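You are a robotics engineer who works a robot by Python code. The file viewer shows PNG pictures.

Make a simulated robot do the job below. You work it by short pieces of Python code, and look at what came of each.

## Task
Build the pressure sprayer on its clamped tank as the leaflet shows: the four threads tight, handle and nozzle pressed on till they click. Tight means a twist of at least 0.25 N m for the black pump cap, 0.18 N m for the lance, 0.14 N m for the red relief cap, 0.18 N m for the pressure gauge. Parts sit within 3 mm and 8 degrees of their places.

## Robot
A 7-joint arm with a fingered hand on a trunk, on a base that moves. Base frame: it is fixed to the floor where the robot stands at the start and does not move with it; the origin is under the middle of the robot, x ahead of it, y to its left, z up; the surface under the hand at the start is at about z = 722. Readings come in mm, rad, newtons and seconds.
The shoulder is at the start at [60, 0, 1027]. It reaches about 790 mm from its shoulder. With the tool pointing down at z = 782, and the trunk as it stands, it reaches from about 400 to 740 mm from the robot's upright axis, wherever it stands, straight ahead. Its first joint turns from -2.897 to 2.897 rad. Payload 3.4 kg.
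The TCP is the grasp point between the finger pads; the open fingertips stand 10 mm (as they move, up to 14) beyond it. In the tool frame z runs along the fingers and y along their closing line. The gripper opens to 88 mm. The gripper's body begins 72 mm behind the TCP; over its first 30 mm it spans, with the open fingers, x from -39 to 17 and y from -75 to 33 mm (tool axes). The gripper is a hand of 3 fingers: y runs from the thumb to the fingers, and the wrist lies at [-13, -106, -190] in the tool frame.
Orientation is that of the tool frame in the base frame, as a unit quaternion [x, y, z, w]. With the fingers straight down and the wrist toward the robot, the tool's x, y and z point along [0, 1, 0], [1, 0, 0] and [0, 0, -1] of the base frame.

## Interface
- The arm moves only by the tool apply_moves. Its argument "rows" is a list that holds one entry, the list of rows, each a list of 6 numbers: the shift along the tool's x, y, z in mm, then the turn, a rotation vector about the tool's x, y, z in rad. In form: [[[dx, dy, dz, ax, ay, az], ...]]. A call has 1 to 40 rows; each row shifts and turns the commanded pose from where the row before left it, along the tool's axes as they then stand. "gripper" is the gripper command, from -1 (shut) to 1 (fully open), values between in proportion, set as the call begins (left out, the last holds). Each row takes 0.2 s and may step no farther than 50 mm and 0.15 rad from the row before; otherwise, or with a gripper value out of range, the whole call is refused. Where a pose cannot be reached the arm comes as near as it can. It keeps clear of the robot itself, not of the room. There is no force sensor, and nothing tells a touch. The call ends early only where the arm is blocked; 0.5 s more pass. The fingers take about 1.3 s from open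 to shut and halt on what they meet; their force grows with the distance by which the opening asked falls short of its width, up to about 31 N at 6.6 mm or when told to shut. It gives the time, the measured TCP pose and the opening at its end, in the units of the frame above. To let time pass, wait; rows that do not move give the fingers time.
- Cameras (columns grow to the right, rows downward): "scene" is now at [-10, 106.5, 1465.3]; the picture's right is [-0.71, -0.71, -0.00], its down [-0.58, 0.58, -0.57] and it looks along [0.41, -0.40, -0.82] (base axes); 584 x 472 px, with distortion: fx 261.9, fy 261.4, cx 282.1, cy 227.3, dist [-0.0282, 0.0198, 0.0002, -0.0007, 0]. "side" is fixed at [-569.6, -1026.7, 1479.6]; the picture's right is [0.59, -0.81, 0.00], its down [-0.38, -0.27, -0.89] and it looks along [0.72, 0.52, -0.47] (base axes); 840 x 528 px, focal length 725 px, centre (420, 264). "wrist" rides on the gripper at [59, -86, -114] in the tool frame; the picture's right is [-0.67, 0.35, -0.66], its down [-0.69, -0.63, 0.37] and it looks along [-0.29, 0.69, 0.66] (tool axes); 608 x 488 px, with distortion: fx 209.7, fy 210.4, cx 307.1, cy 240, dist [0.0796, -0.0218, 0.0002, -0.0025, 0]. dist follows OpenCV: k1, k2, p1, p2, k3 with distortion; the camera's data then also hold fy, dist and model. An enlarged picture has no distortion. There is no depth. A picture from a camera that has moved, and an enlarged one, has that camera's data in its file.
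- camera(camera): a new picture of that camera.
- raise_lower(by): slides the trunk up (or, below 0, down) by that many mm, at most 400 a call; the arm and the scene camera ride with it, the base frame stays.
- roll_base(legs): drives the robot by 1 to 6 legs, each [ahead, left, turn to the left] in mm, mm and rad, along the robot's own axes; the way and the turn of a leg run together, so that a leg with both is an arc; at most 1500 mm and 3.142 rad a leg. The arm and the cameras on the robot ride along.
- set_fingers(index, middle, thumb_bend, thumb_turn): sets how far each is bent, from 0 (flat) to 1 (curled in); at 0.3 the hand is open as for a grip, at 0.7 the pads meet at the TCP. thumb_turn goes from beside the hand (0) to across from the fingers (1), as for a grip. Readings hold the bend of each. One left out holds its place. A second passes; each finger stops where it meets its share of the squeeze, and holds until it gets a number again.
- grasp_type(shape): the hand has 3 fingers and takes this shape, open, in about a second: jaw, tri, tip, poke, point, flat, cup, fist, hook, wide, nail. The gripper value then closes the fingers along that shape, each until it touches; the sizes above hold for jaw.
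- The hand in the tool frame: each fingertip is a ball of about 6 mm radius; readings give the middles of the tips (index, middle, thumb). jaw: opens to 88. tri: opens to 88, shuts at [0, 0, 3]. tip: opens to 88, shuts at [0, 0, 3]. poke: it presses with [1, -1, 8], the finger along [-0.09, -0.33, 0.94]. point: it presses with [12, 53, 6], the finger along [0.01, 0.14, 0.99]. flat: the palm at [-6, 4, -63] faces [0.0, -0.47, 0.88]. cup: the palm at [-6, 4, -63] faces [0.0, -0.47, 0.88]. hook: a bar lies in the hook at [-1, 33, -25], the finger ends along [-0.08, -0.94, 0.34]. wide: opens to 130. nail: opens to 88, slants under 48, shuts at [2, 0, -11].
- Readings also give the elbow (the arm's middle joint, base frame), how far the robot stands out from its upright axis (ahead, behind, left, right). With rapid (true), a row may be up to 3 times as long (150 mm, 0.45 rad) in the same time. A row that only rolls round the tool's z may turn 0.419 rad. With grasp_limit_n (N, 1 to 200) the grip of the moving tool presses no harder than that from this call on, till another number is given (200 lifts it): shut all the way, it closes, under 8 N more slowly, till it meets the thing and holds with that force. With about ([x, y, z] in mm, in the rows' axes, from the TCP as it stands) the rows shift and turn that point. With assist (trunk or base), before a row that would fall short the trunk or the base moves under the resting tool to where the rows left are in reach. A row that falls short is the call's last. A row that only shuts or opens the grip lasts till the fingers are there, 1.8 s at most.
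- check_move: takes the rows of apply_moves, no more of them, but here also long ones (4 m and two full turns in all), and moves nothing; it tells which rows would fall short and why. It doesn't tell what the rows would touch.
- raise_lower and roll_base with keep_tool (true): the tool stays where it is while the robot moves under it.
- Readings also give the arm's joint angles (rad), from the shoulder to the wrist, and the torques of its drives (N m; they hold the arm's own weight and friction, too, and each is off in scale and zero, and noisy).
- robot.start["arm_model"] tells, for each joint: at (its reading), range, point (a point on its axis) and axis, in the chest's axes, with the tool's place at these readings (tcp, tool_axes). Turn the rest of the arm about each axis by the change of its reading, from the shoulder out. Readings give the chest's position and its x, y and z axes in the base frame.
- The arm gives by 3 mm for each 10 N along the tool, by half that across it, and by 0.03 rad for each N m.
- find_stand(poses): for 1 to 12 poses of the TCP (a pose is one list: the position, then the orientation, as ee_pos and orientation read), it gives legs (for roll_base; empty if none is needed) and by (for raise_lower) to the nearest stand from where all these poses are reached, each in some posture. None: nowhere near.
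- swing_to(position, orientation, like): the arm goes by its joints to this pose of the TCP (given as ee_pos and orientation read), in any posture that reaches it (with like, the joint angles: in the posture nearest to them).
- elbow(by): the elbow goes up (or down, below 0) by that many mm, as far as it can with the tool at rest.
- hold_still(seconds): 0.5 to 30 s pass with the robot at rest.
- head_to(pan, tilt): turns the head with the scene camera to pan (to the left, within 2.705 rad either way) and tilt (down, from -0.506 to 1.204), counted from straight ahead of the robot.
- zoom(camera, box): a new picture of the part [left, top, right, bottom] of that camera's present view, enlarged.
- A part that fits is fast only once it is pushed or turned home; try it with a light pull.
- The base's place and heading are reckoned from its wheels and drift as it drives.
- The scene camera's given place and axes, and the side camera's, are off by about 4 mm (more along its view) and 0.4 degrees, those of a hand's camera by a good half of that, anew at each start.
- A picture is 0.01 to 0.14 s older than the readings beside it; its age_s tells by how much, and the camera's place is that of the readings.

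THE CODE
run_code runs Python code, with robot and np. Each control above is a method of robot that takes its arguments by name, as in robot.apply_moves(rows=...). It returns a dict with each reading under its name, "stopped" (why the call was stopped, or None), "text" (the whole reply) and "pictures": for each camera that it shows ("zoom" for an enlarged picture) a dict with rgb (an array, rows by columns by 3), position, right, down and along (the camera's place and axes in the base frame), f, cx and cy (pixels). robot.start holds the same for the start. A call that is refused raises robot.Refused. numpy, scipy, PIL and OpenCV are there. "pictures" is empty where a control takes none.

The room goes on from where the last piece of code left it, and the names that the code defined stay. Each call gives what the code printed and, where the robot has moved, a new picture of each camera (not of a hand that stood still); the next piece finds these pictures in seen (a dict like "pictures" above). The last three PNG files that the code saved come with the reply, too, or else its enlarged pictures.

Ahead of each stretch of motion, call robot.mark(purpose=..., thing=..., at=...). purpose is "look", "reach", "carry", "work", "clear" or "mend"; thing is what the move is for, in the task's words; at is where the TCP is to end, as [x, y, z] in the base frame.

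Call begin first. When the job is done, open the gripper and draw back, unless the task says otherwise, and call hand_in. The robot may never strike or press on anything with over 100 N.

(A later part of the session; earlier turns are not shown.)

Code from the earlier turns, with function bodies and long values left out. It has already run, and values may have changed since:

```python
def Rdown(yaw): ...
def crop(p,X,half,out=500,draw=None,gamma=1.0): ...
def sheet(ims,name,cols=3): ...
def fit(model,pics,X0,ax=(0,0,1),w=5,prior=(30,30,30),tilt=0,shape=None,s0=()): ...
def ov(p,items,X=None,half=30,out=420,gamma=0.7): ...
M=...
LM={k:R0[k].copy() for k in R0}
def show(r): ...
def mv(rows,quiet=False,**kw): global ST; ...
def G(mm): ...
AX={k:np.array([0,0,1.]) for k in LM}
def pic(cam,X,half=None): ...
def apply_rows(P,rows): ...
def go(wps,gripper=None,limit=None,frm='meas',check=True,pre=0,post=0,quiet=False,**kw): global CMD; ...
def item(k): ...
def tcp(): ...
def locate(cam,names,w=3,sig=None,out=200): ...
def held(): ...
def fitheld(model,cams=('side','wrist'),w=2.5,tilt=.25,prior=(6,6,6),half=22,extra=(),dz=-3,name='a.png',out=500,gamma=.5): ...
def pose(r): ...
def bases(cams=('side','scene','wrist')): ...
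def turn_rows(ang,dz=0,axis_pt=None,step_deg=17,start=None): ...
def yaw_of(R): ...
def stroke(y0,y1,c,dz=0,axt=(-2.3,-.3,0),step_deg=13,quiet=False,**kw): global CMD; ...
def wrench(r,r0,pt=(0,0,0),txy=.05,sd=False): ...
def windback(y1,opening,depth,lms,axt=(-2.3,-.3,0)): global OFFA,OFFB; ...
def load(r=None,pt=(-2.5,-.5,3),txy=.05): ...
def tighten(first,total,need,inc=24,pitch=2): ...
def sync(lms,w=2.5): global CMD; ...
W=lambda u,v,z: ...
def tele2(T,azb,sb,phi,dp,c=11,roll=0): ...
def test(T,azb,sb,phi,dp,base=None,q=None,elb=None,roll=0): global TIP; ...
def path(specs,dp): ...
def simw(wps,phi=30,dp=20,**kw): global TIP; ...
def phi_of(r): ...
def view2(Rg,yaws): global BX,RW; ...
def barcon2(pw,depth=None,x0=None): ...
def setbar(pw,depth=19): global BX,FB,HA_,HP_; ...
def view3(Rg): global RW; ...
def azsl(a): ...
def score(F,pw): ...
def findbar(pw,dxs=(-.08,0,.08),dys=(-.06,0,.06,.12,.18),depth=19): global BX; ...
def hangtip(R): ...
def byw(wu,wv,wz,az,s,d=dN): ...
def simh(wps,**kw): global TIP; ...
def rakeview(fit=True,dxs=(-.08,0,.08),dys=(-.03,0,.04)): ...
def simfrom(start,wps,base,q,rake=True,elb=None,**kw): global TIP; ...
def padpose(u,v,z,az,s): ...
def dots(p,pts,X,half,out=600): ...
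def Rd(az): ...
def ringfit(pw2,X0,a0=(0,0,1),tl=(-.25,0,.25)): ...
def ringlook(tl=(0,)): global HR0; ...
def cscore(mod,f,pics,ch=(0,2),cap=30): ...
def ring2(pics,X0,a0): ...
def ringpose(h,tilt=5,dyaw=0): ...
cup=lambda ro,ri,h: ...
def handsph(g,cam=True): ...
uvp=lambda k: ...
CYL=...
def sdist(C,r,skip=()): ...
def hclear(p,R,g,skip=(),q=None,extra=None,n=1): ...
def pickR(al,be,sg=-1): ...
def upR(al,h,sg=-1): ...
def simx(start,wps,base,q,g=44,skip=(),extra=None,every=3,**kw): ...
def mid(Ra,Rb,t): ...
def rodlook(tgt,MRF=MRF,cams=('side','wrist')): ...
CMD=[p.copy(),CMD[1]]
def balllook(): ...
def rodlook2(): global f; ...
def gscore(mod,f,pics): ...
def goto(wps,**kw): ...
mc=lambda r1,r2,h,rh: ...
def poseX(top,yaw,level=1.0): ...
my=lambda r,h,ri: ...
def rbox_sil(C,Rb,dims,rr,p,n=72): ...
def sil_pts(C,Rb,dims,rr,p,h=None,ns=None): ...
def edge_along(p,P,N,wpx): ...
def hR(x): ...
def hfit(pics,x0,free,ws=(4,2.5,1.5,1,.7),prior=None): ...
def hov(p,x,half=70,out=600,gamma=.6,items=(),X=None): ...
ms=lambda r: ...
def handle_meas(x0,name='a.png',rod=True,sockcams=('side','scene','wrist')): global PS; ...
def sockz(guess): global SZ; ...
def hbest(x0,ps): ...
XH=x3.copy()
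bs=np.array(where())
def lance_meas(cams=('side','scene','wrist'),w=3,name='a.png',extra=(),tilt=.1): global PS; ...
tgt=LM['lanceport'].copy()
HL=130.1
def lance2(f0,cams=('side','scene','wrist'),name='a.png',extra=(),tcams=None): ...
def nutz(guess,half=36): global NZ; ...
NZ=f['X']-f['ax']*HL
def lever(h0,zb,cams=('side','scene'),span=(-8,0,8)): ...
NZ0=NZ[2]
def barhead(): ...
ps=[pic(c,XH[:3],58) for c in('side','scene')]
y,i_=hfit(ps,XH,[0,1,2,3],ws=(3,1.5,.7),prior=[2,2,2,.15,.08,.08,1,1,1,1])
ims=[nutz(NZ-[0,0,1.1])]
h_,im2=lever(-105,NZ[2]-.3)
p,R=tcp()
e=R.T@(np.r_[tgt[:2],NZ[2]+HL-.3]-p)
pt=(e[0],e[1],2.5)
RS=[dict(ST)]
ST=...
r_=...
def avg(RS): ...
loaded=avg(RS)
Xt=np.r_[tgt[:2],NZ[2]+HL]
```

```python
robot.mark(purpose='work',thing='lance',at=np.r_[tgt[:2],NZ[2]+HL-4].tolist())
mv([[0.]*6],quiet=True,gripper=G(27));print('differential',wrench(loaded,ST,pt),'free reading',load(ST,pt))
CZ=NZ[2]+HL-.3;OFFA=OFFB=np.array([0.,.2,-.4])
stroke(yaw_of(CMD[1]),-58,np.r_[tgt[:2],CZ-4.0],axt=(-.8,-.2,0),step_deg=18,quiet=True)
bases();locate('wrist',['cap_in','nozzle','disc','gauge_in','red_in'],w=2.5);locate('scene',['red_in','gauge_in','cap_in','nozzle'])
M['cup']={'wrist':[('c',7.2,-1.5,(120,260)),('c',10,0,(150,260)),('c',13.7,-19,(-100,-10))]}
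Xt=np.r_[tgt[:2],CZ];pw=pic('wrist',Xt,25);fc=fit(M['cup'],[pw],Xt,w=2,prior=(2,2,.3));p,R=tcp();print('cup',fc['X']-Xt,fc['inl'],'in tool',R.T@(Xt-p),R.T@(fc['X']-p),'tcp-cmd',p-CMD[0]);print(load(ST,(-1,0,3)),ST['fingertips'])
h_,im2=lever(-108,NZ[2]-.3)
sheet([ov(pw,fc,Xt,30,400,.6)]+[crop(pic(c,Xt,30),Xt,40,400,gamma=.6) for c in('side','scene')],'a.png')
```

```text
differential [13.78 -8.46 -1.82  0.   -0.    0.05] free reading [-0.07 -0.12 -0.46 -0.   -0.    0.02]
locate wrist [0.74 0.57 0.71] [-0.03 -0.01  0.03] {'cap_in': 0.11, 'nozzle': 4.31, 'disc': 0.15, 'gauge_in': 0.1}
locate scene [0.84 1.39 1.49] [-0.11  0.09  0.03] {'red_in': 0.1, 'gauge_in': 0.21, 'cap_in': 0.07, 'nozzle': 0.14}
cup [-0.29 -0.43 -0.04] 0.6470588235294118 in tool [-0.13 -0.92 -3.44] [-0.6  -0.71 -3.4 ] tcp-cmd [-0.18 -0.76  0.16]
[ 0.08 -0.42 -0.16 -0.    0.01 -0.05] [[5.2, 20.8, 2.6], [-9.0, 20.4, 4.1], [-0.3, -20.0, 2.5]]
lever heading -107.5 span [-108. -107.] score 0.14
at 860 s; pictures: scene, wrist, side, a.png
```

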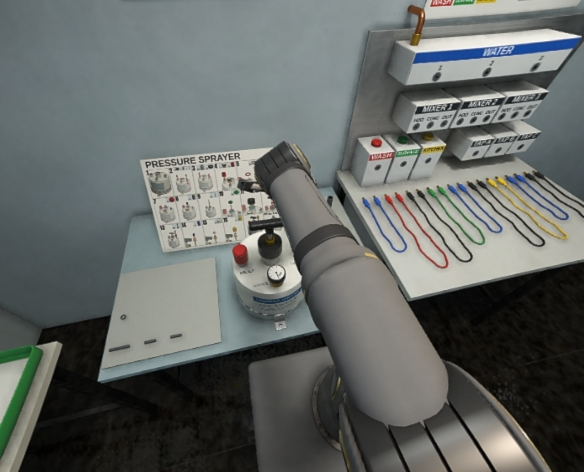

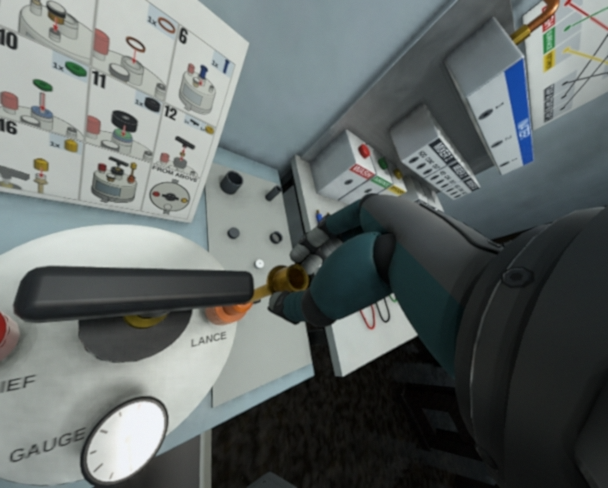

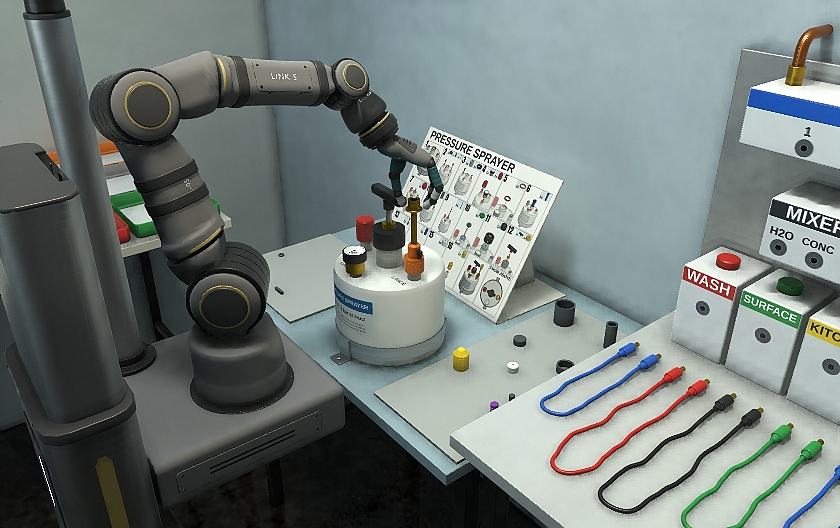

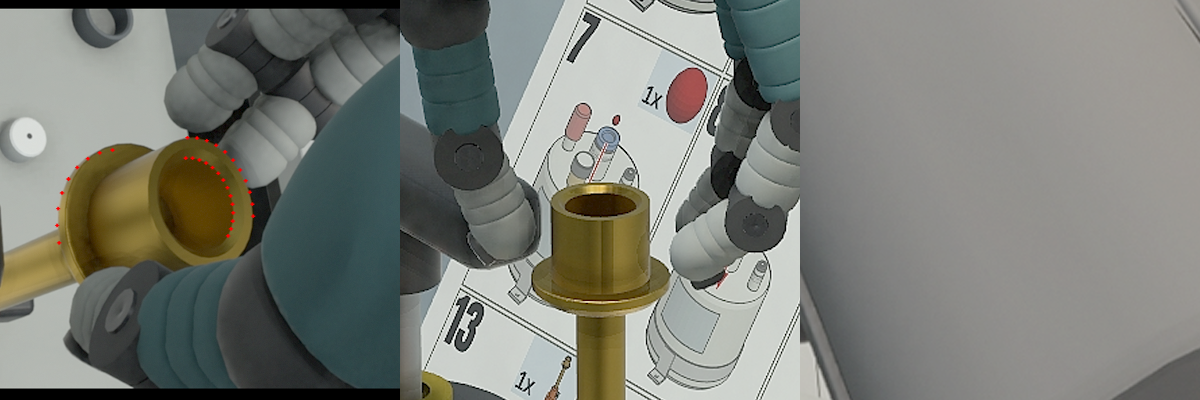

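```python
r0=dict(ST);AXT=(-.7,-.6,0);pt=(-.7,-.6,2.5)
def twist(ang,pre=0,**kw):
    global CMD
    c=CMD[0]+CMD[1]@np.array(AXT,float);rows=[[0.]*6]*pre+turn_rows(ang,-ang/180,c,13)
    mv(rows,quiet=True,**kw);CMD=apply_rows(CMD,rows);print(ST['time'],'load',load(ST,pt),'tips',ST['fingertips'],'bend',ST['bend'],'off',pose(ST)[0]-CMD[0])
twist(36,pre=1,gripper=G(6.5))
bases(('side',));h_,im2=lever(-112,NZ[2]-.3,cams=('side',));Xt=np.r_[tgt[:2],CZ];bases(('wrist',))
sheet(im2+[crop(pic(c,Xt,30),Xt,35,400,gamma=.6) for c in('side','wrist')],'a.png')
```

```text
862.0 load [ 9.02  0.91 -3.49 -0.01 -0.01  0.27] tips [[3.9, 10.3, 2.0], [-9.5, 12.4, 3.2], [-6.1, -13.1, 2.3]] bend [0.68, 0.65, 0.63, 1.0] off [ 2.82 -0.52  0.72]
lever heading -118.0 span [-119. -117.] score 0.09
at 862 s; pictures: scene, wrist, side, a.png
```

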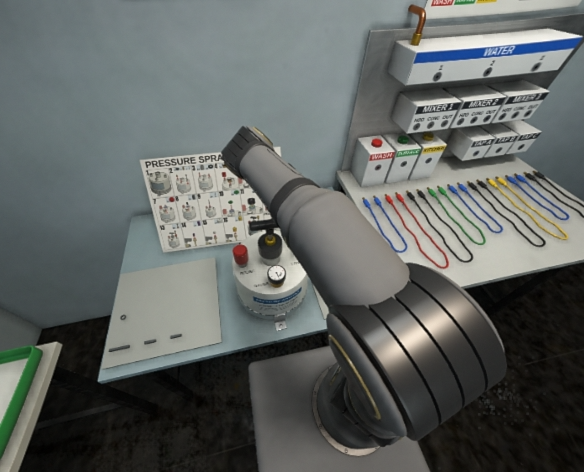

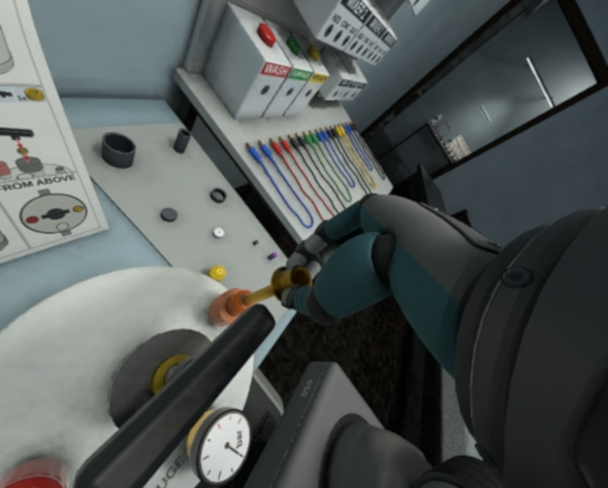

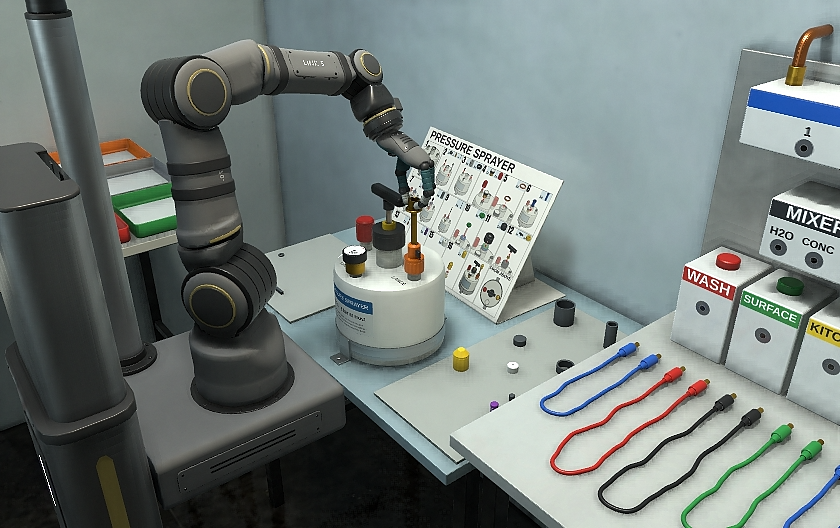

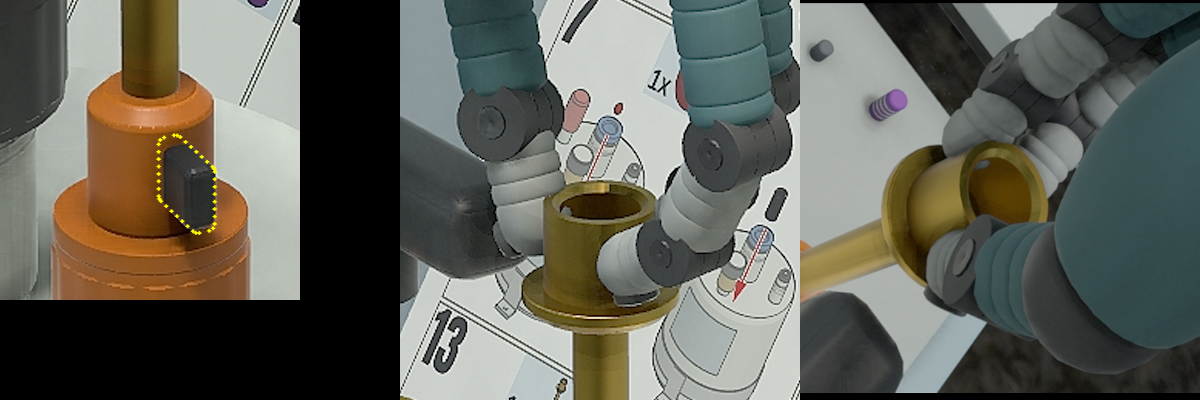

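```python
l1=dict(ST);twist(13);l2=dict(ST)
bases(('side',));h_,im2=lever(-121,NZ[2]-.3,cams=('side',));bases(('wrist',));im3=[crop(pic(c,Xt,30),Xt,35,400,gamma=.6) for c in('side','wrist')]
robot.mark(purpose='clear',thing='lance',at=CMD[0].tolist())
mv([[0.]*6],quiet=True,gripper=G(27));print('differential',wrench(l2,ST,(-3,-.6,2.5)),'free',load(ST,pt))
bases(('side',));h_,im4=lever(-121,NZ[2]-.3,cams=('side',));im5=nutz(NZ);print('sunk',NZ0-NZ[2])
sheet(im2+im3+im4+[im5],'a.png',cols=5)
```

```text
863.0 load [ 1.21  1.69 -1.78  0.   -0.    0.18] tips [[5.1, 11.3, 3.8], [-10.9, 10.4, 2.1], [-0.2, -12.3, 1.6]] bend [0.66, 0.66, 0.63, 1.0] off [1.18 0.22 0.09]
lever heading -124.0 span [-125. -123.] score 0.07
differential [ 1.13  1.87 -1.52 -0.   -0.    0.18] free [ 0.04 -0.14 -0.21  0.    0.    0.01]
lever heading -123.0 span [-124. -122.] score 0.08
nut bottom-port [-0.46 -0.44 -8.79] inl 0.81
sunk 6.10202023680165
at 864 s; pictures: scene, wrist, side, a.png
```

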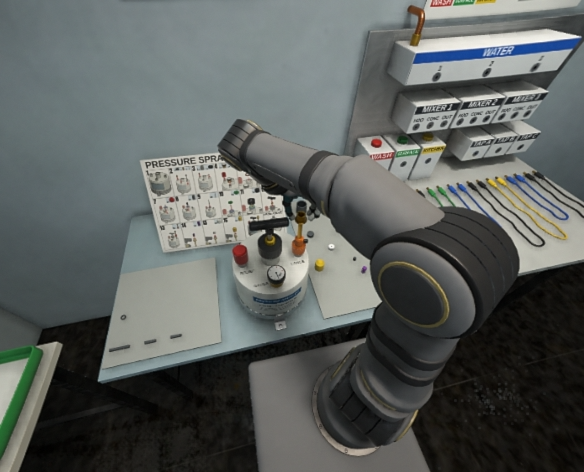

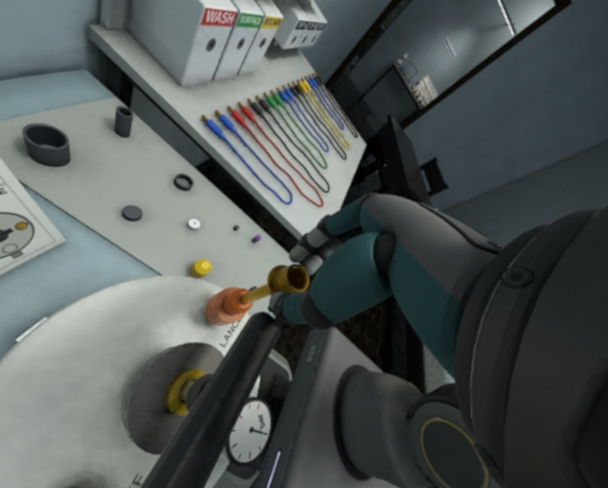

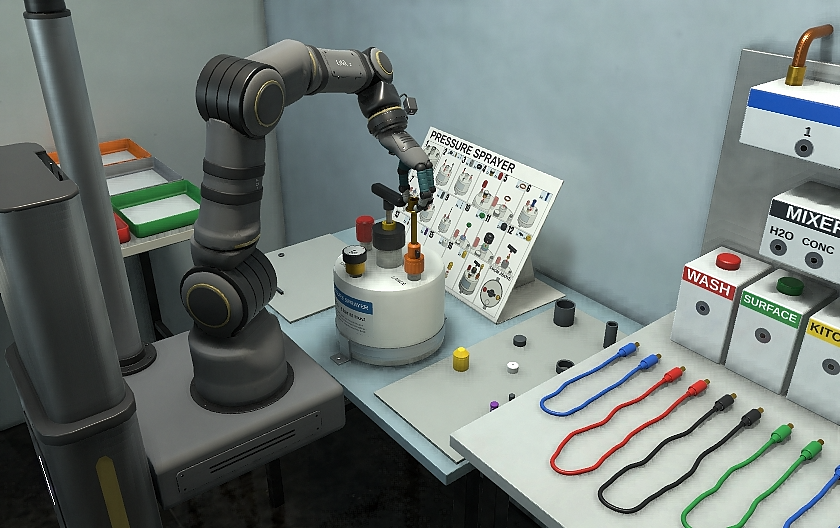

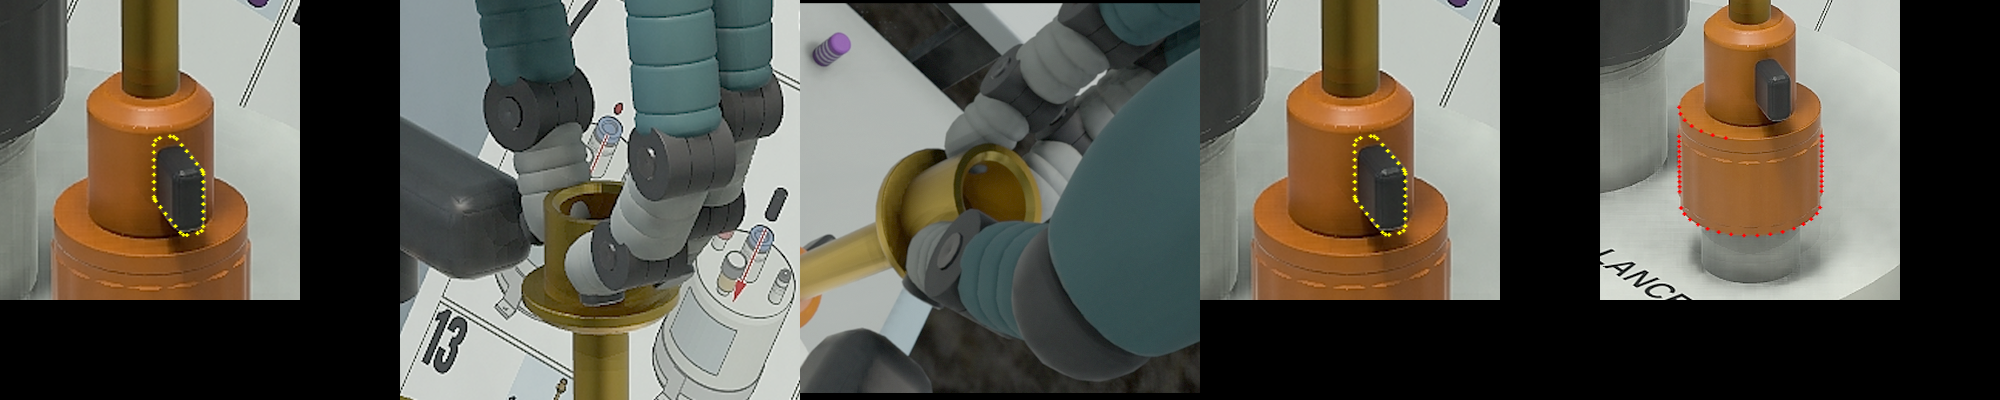

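```python
robot.mark(purpose='work',thing='lance',at=np.r_[tgt[:2],CZ-4].tolist())
OFFA=OFFB=np.array([0.,-.2,-.2])
stroke(yaw_of(CMD[1]),-40,np.r_[tgt[:2],CZ-4.2],axt=(-.6,-.3,0),step_deg=20,quiet=True)
bases();locate('wrist',['cap_in','disc','gauge_in','red_in'],w=2.5)
pw=pic('wrist',Xt,25);fc=fit(M['cup'],[pw],Xt,w=2,prior=(2,2,.3));p,R=tcp();e=R.T@((Xt+fc['X'])/2-p);print('in tool',R.T@(Xt-p),R.T@(fc['X']-p));print(load(ST,pt))
AXT=(e[0],e[1],0);pt=(e[0]-1,e[1],2.5)
twist(38,pre=1,gripper=G(6));l1=dict(ST)
bases(('side','wrist'));h_,im2=lever(-128,NZ[2]-.3,cams=('side',))
sheet(im2+[crop(pic(c,Xt,30),Xt,35,400,gamma=.6) for c in('side','wrist')]+[barhead()],'a.png',cols=4)
```

```text
locate wrist [ 1.8  -0.09  2.4 ] [ 0.19  0.52 -0.03] {'cap_in': 0.47, 'disc': 0.13, 'gauge_in': 0.1}
in tool [ 0.56 -0.85 -6.6 ] [-0.66  0.41 -3.53]
[ 0.51 -0.34 -0.6  -0.01 -0.01 -0.05]
868.4 load [ 4.07  1.35 -3.07 -0.01 -0.    0.23] tips [[9.4, 8.1, 1.6], [-7.4, 12.5, 3.0], [-5.3, -11.3, 1.5]] bend [0.7, 0.64, 0.62, 1.0] off [ 1.55  0.77 -0.27]
lever heading -124.0 span [-125. -123.] score 0.07
bar heading -107.2 inl 0.62
at 868 s; pictures: scene, wrist, side, a.png
```

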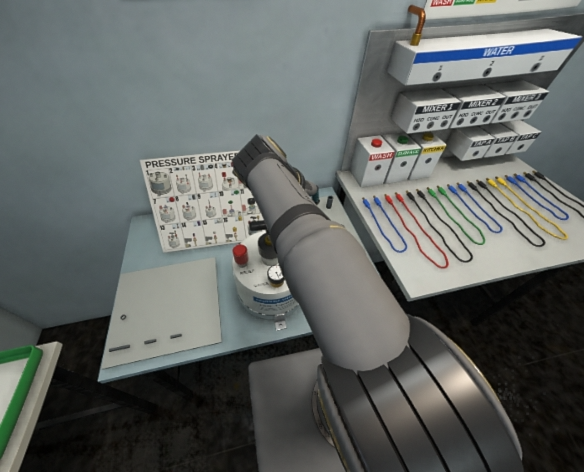

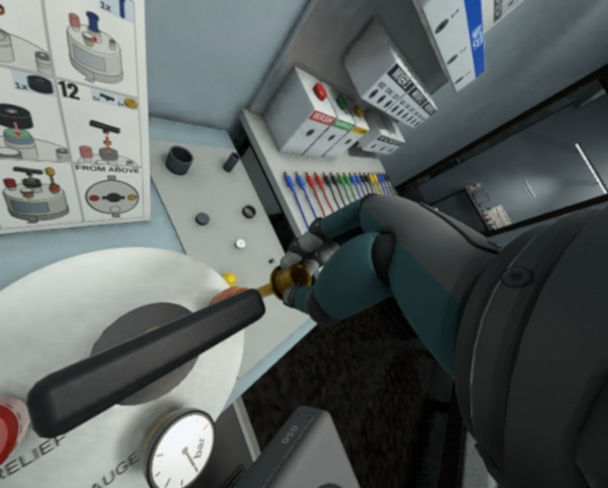

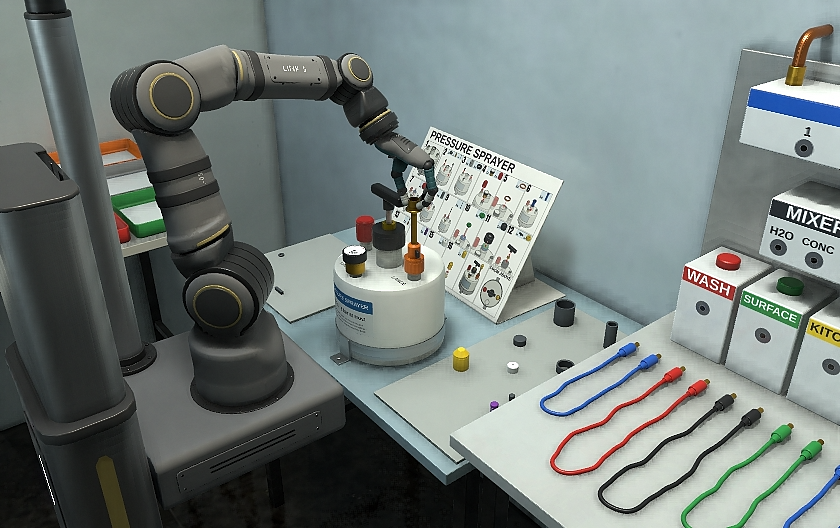

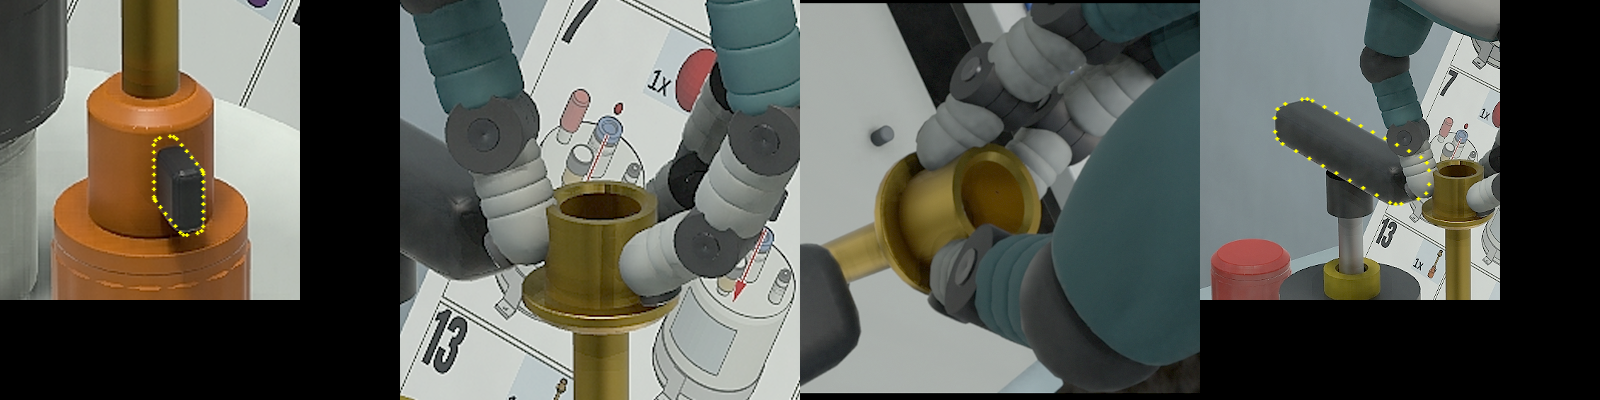

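```python
robot.mark(purpose='clear',thing='lance',at=(CMD[0]+[0,0,40]).tolist())
mv([[0.]*6],quiet=True,gripper=G(26));print('differential',wrench(l1,ST,pt))
grip_l=None
LM['lance_in']=np.r_[tgt[:2]+[-.1,-.3],NZ[2]+HL-.3];AX['lance_in']=np.array([0,0,1.]);print(LM['lance_in'])
CYL['lance']=(392,-292,14,1027);CYL.pop('lport')
qn=np.array(ST['joint angles']);p0=CMD[0].copy()
for yw in(-16,-35,5):
    Rf=Rdown(yw);pf=LM['filter']-[0,0,1.5]-Rf@[-1.7,.3,0];print('yaw',yw)
    wps=[(p0+[0,0,34],CMD[1]),(W(385,-430,1010),mid(CMD[1],Rf,.7)),(pf+[0,0,100],Rf),(pf+[0,0,20],Rf),(pf,Rf)]
    o=simx(CMD,wps,bs,qn,g=26,skip=('filter',),blend=[10,70,40,0,0],v=46,w=.14)
    print(hclear(pf,Rf,26,q=(o[-1][2],bs),n=4))
```

```text
differential [ 3.93  1.48 -2.87 -0.    0.    0.22]
[ 303.66 -382.89 1025.92]
yaw -16
rows 14 min clear (2, 'tip', 'lance') max err 0.0 q end [ 0.36  0.48 -0.38  2.27  1.79  0.58 -2.35] limit margin [2.15 1.01 1.66 0.26 1.07 0.78 0.65] min|q6| 0.45
   [(2, 'tip', 'lance'), (28, 'tip', 'lance'), (86, 'cam', 'lance'), (85, 'tip', 'ntop'), (28, 'tip', 'matR'), (12, 'tip', 'matR')]
[(5, 'tip', 'filter'), (12, 'tip', 'matR'), (17, 'tip', 'table'), (29, 'palm', 'ntop')]
yaw -35
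rows 13 min clear (2, 'tip', 'lance') max err 0.0 q end [ 0.22  0.44 -0.43  2.36  2.26  0.42 -2.43] limit margin [2.15 1.02 1.66 0.19 0.61 0.79 0.57] min|q6| 0.21
   [(2, 'tip', 'lance'), (45, 'tip', 'lance'), (67, 'cam', 'lance'), (42, 'tip', 'ntop'), (12, 'tip', 'matR'), (12, 'tip', 'matR')]
[(5, 'tip', 'filter'), (12, 'tip', 'matR'), (17, 'tip', 'table'), (22, 'fing', 'ntop')]
yaw 5
rows 16 min clear (2, 'tip', 'lance') max err 0.0 q end [ 0.39  0.57 -0.43  2.13  1.45  0.8  -2.36] limit margin [2.15 1.   1.66 0.35 1.41 0.78 0.64] min|q6| 0.66
   [(2, 'tip', 'lance'), (17, 'tip', 'lance'), (74, 'tip', 'lance'), (118, 'cam', 'lance'), (53, 'tip', 'ntop'), (12, 'tip', 'matR'), (12, 'tip', 'matR')]
[(6, 'tip', 'filter'), (12, 'tip', 'matR'), (17, 'tip', 'table'), (18, 'hand', 'ntop')]
at 870 s; pictures: scene, wrist, side
```

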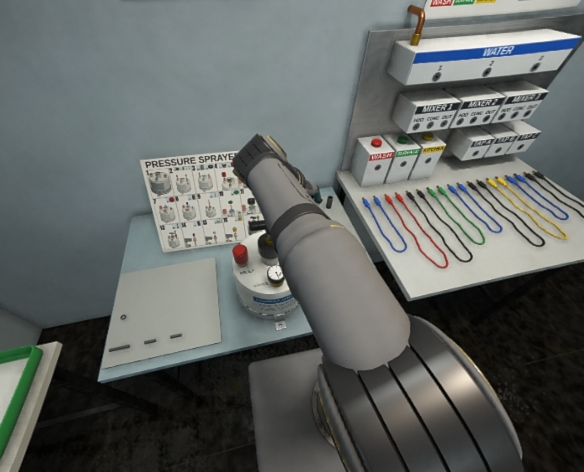

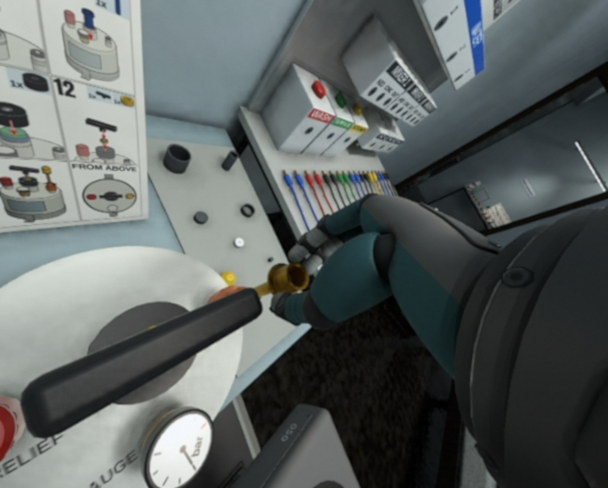

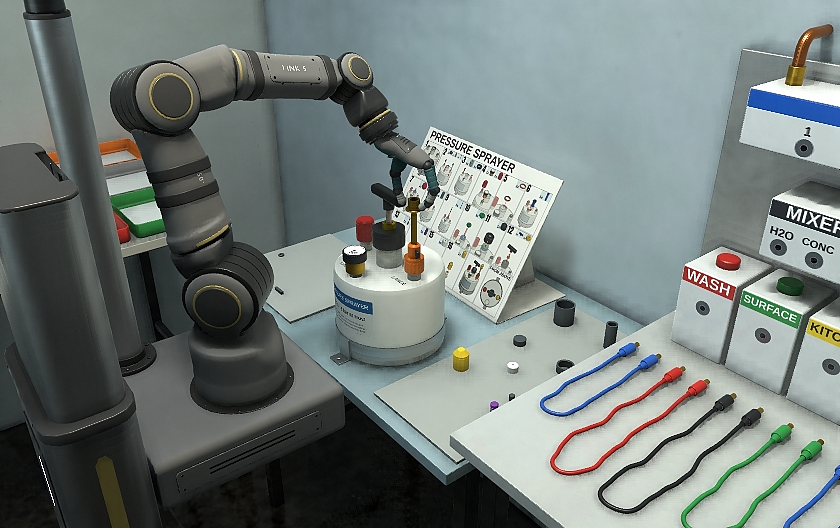

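```python
Rf=Rdown(-10);pf=LM['filter']-[0,0,1.5]-Rf@[-1.7,.3,0]
wps=[(p0+[0,0,36],CMD[1]),(W(385,-430,1015),mid(CMD[1],Rf,.7)),(pf+[0,0,100],Rf),(pf+[0,0,20],Rf)]
robot.mark(purpose='reach',thing='purple filter',at=(pf+[0,0,20]).tolist())
go(wps,frm='cmd',blend=[10,70,40,0],v=46,w=.14)
L=sync(['filter','disc','nozzle','rhold'])
z=robot.zoom(camera='scene',box=[150,205,250,262])['pictures']['zoom']['rgb']
sheet([ov(pic('wrist',LM['filter'],30),[item('filter')],LM['filter']-[0,0,8],35,480,.6),crop(pic('side',LM['filter'],25),LM['filter']-[0,0,8],22,480,gamma=.7),z],'a.png')
Xs=LM['lance_in'];sheet([crop(pic(c,Xs-[0,0,60],100),Xs-[0,0,60],110,600,gamma=.7) for c in('side','scene')],'b.png')
```

```text
t 873.4 pos [ 237.48 -587.59  766.9 ] yaw -9.8 z-axis [-0.004, 0.002, -1.0] gap 26.6 stopped None 
  tips [[5.5, 19.2, 3.8], [-7.9, 18.7, 2.8], [0.7, -20.0, 2.1]] q [0.208, 0.471, -0.572, 2.239, 1.614, 0.686, -2.229] 
  tq [-0.02, -8.9, -1.36, -2.87, 0.19, 0.32, 0.1] chest z 986.5
  rows 14 meas-goal [ 0.6  -0.28 -1.09] [0.1  0.23 0.19] meas-cmd [ 0.6  -0.28 -1.09] [0.1  0.24 0.19]
locate wrist [ 0.18 -0.02  0.08] [-0.   -0.11 -0.04] {'filter': 0.06, 'disc': 0.04, 'nozzle': 0.04, 'rhold': 0.06}
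sync [ 0.79 -0.64 -0.85] [0.04 0.15 0.13] vs reading [ 0.2  -0.36  0.24]
at 873 s; pictures: scene, wrist, side, a.png, b.png
```

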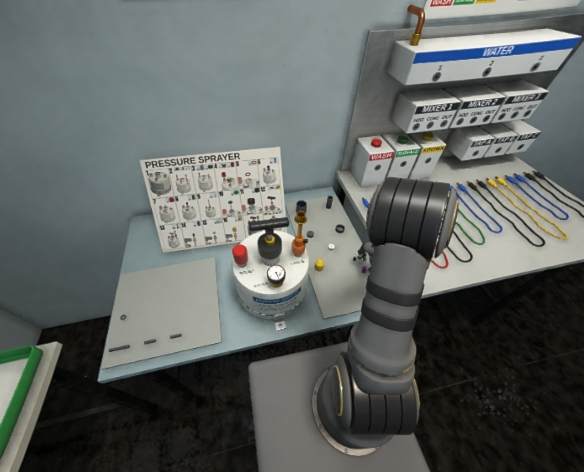

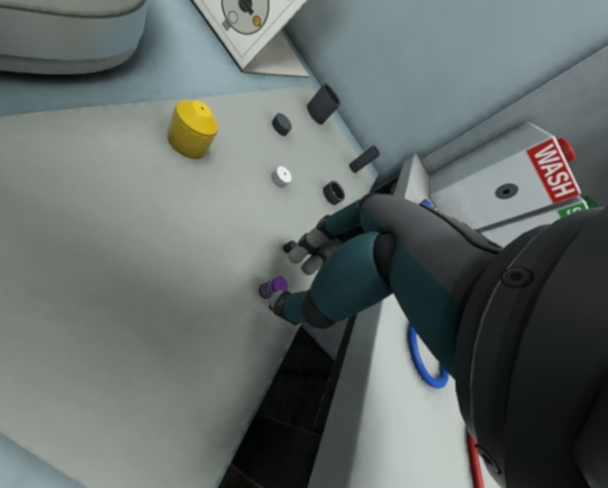

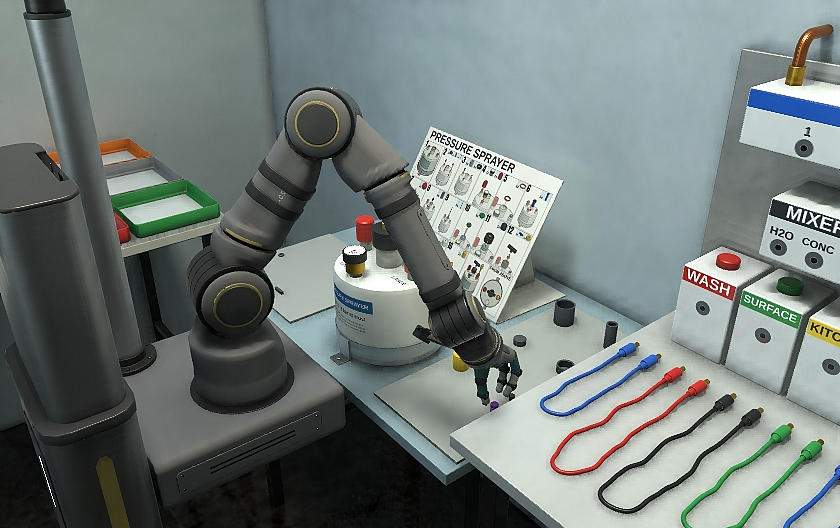

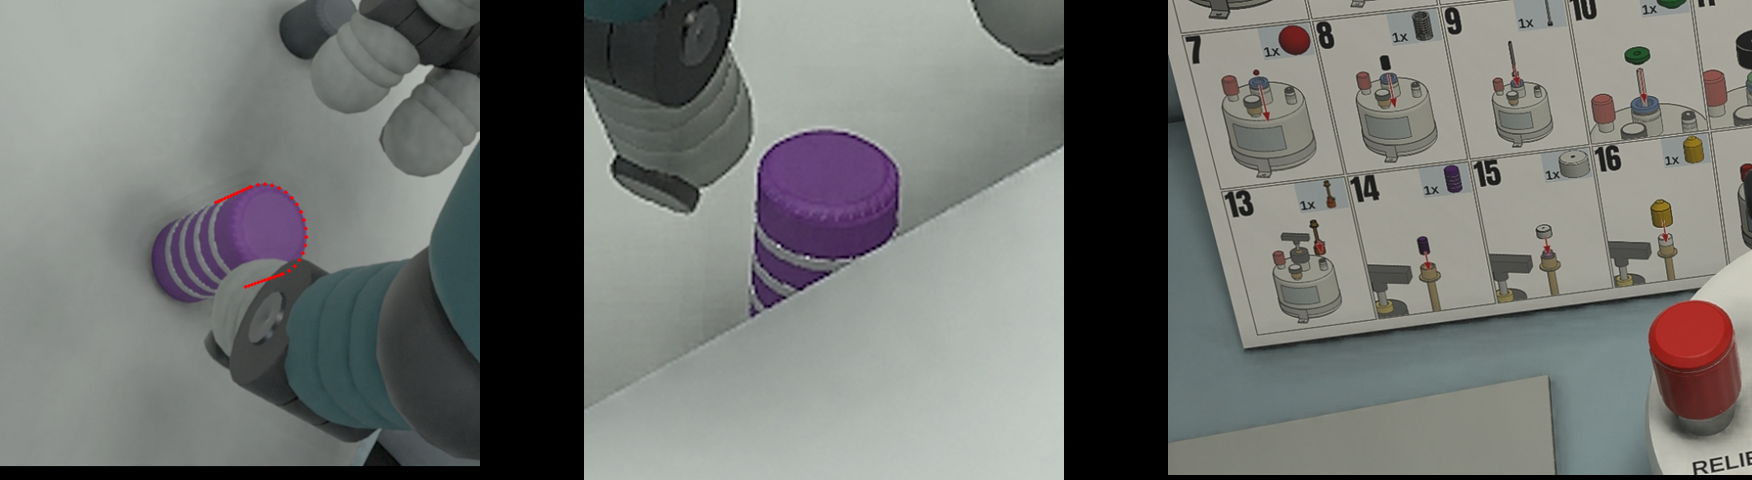

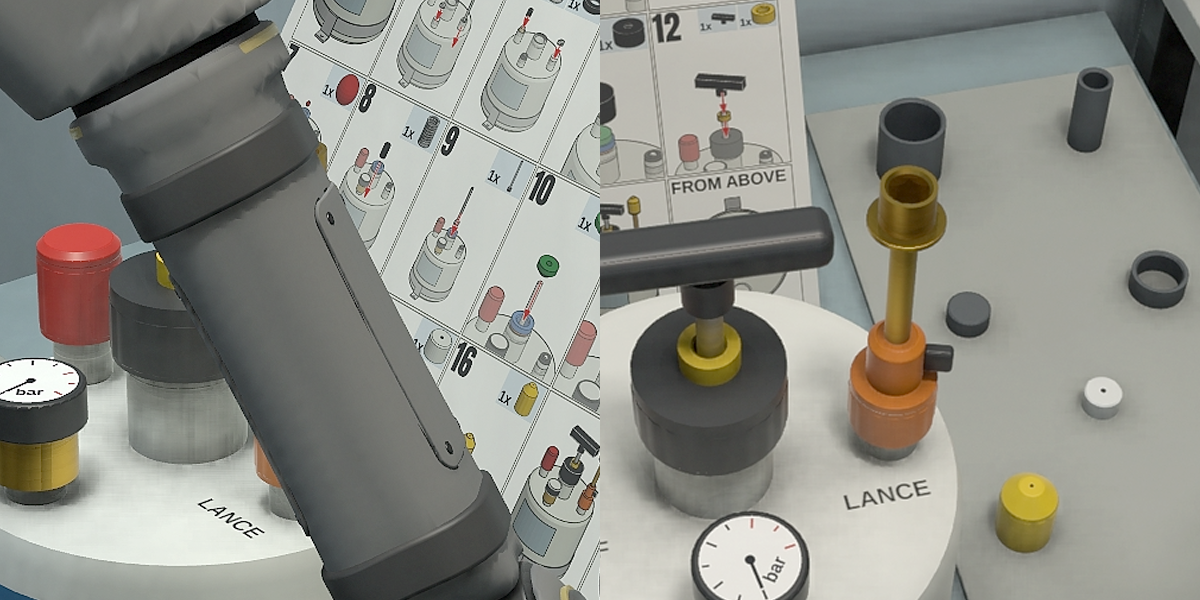

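```python
robot.mark(purpose='reach',thing='purple filter',at=pf.tolist())
goto([(pf,Rf)],v=10,gripper=G(22))
mv([[0.]*6]*2,gripper=G(2),grasp_limit_n=4)
bases();locate('wrist',['disc','nozzle','rhold'],w=2.5);HP_=np.array([-1.7,.3,-1.5]);HA_=np.array([0,0,-1.])
M['filt2']={'side':[('c',6.46,-.8,(140,220)),('s',6.46,-11,-21),('c',6.46,-22.8,'n')],'scene':[('s',6.46,-13,-21),('c',6.46,-22.8,'n')],'wrist':[('c',6.46,-.8,(150,240)),('c',6.46,-22.8,(-85,0)),('s',6.46,-10,-21,-1)]}
X,a=held();PS={c:pic(c,X-[0,0,10],24) for c in('side','wrist','scene')}
sheet([ov(PS[c],[dict(X=X,ax=a,model=M['filt2'])],X-[0,0,8],24,500,.7) for c in PS],'a.png')
```

```text
t 874.7 pos [ 237.   -585.48  749.3 ] yaw -9.8 z-axis [-0.004, 0.002, -1.0] gap 22.2 stopped None 
  tips [[4.8, 17.3, 3.9], [-8.7, 17.2, 4.6], [-0.8, -18.4, 2.6]] q [0.229, 0.536, -0.543, 2.234, 1.709, 0.702, -2.316] 
  tq [0.3, -8.29, -1.22, -2.77, 0.3, 0.36, 0.02] chest z 986.5
  rows 4 meas-goal [0.11 1.82 1.31] [0.1  0.23 0.19] meas-cmd [0.11 1.82 1.31] [0.1  0.24 0.19]
t 876.1 pos [ 236.9  -585.48  749.4 ] yaw -9.8 z-axis [-0.004, -0.001, -1.0] gap 6.3 stopped None 
  tips [[5.4, 8.3, 2.1], [-10.2, 7.5, 4.1], [1.6, -10.5, 3.0]] q [0.229, 0.536, -0.545, 2.234, 1.709, 0.7, -2.316] 
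  tq [0.21, -8.72, -1.35, -2.57, 0.21, 0.3, 0.05] chest z 986.5
locate wrist [0.24 0.34 1.25] [ 0.03 -0.06  0.02] {'disc': 0.14, 'nozzle': 0.1, 'rhold': 0.1}
at 876 s; pictures: scene, wrist, side, a.png
```

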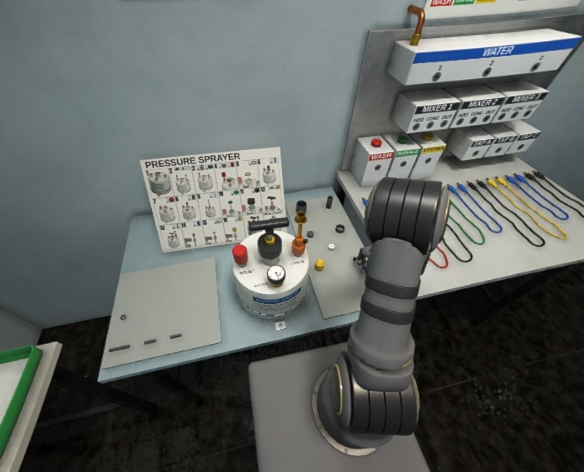

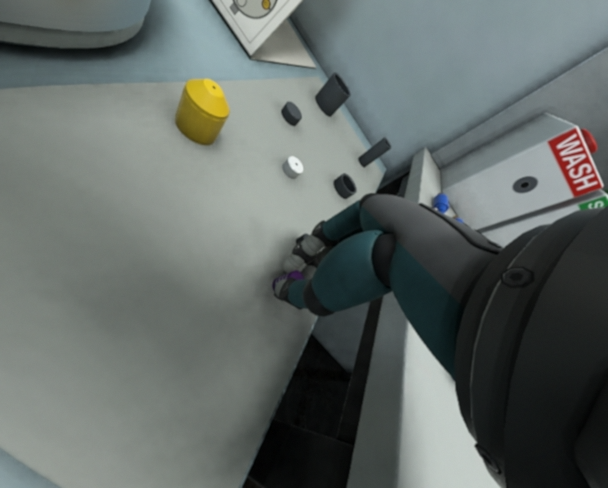

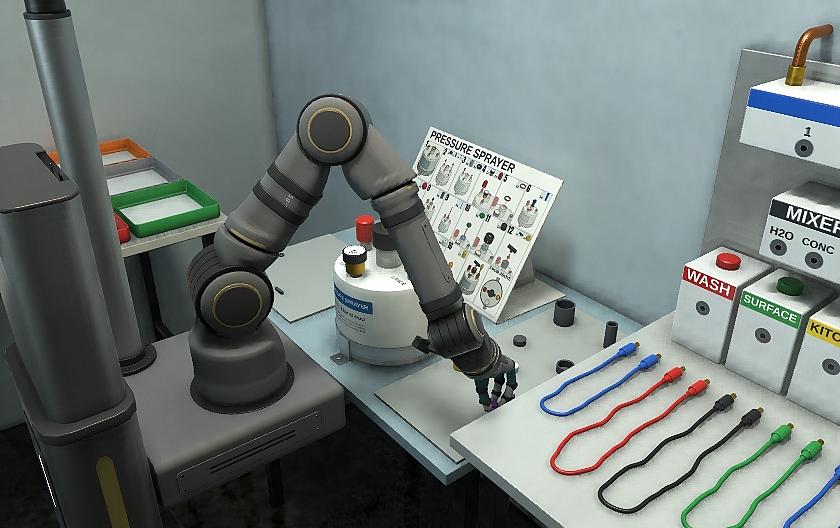

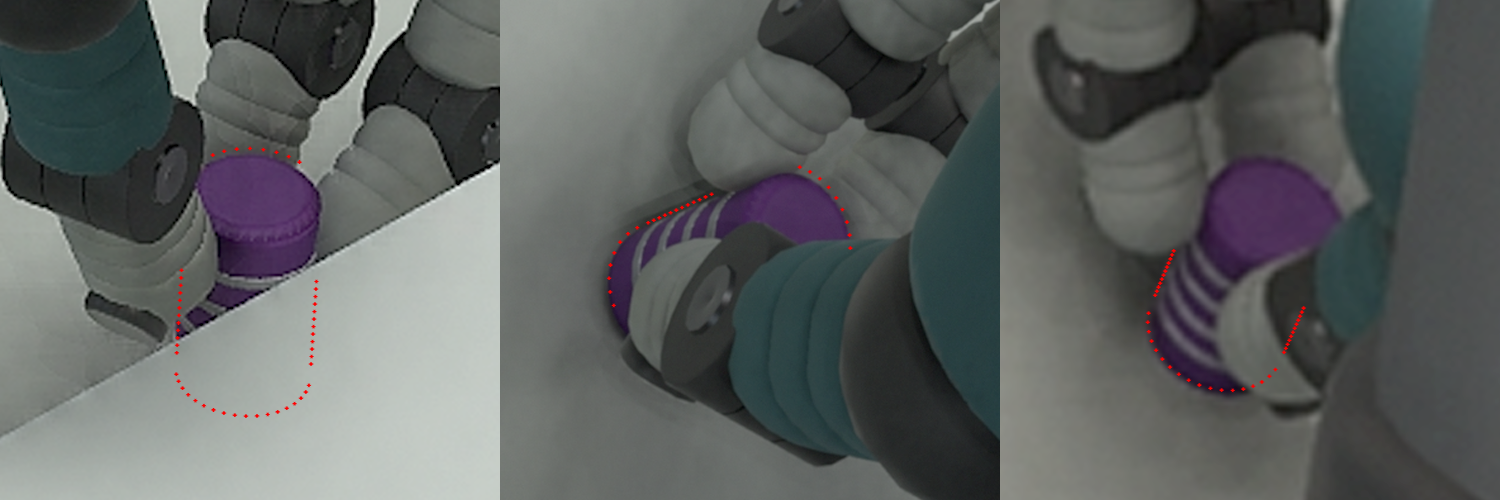

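```python
CYL.pop('filter');tgt=LM['lance_in'].copy();HL=22.8;Rq=Rdown(-16);HP_=np.array([-2.3,0,-1.])
ph=tgt+[0,0,6.5+HL]-Rq@HP_
wps=[(CMD[0]+[0,0,170],Rf),(W(388,-380,1070),Rq),(ph+[0,0,10],Rq),(ph,Rq)];kw=dict(blend=[70,50,10,0],v=44,w=.14)
o=simx(CMD,wps,bs,np.array(ST['joint angles']),g=10,skip=('matR','table'),extra=np.array([[-2,0,15,7.]]),**kw)
robot.mark(purpose='carry',thing='purple filter',at=ph.tolist())
go(wps,frm='cmd',**kw)
L=sync(['gauge_in','red_in','cap_in','disc'])
X,a=held();PS={c:pic(c,X-[0,0,22],30) for c in('side','wrist','scene')}
M['cup2']={'side':[('c',10,0,(-90,90)),('c',7.25,-1.3,(120,240)),('s',10,-2,-15),('c',13.7,-18.6,(-70,70))],'wrist':[('c',10,0,(-100,-20)),('c',13.7,-18.6,(-100,0)),('s',5,-30,-50)],'scene':[('c',10,0,(-90,90)),('c',13.7,-18.6,(-70,70)),('s',10,-3,-13)]}
fc=fit(M['cup2'],[PS['side'],PS['wrist']],tgt,w=1.5,prior=(1,1,1));print('cup',fc['X']-tgt,fc['inl'])
f=fitheld(M['filt2'],cams=('side','wrist'),half=30,dz=-22,tilt=.2,prior=(3,3,2),extra=[fc],out=640,gamma=.6);print('bottom-cup',f['X']-f['ax']*HL-fc['X'])
sheet(L+[ov(PS['scene'],[f,fc],f['X']-[0,0,22],30,400,.6)],'b.png',cols=5)
```

```text
rows 13 min clear (5, 'part', 'lance') max err 0.0 q end [ 0.2  -0.47  0.19  2.11  0.13  0.85 -0.08] limit margin [2.64 1.   1.87 0.31 1.21 1.12 0.74] min|q6| 0.66
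   [(37, 'hand', 'ntop'), (67, 'part', 'ntop'), (127, 'cam', 'lance'), (58, 'part', 'lance'), (5, 'part', 'lance'), (5, 'part', 'lance')]
t 880.0 pos [ 304.23 -379.75 1055.5 ] yaw -15.8 z-axis [0.0, 0.003, -1.0] gap 6.4 stopped None 
  tips [[5.4, 8.3, 2.1], [-8.7, 8.5, 2.7], [0.7, -11.2, 2.2]] q [0.093, -0.454, 0.11, 2.103, 0.066, 0.845, -0.024] 
  tq [0.19, -2.02, -0.61, -5.46, 0.07, -0.56, 0.02] chest z 986.5
  rows 13 meas-goal [-0.06  0.93  1.28] [ 0.16 -0.02  0.16] meas-cmd [-0.06  0.93  1.28] [ 0.16 -0.02  0.16]
locate wrist [0.12 0.2  0.99] [ 0.04 -0.08 -0.03] {'gauge_in': 0.16, 'red_in': 0.17, 'cap_in': 0.04, 'disc': 0.03}
sync [0.32 0.09 0.73] [ 0.11 -0.05  0.08] vs reading [ 0.38 -0.85 -0.55]
cup [ 0.03  0.27 -0.14] 0.7090909090909091
in hand [-2.19 -0.51 -1.61] [-0.042, 0.027, -0.999] inl 0.85
world [ 303.52 -382.57 1056.56] [0.013, -0.05, 0.999]
bottom-cup [-0.47  1.2   8.  ]
at 880 s; pictures: scene, wrist, side, a.png, b.png
```

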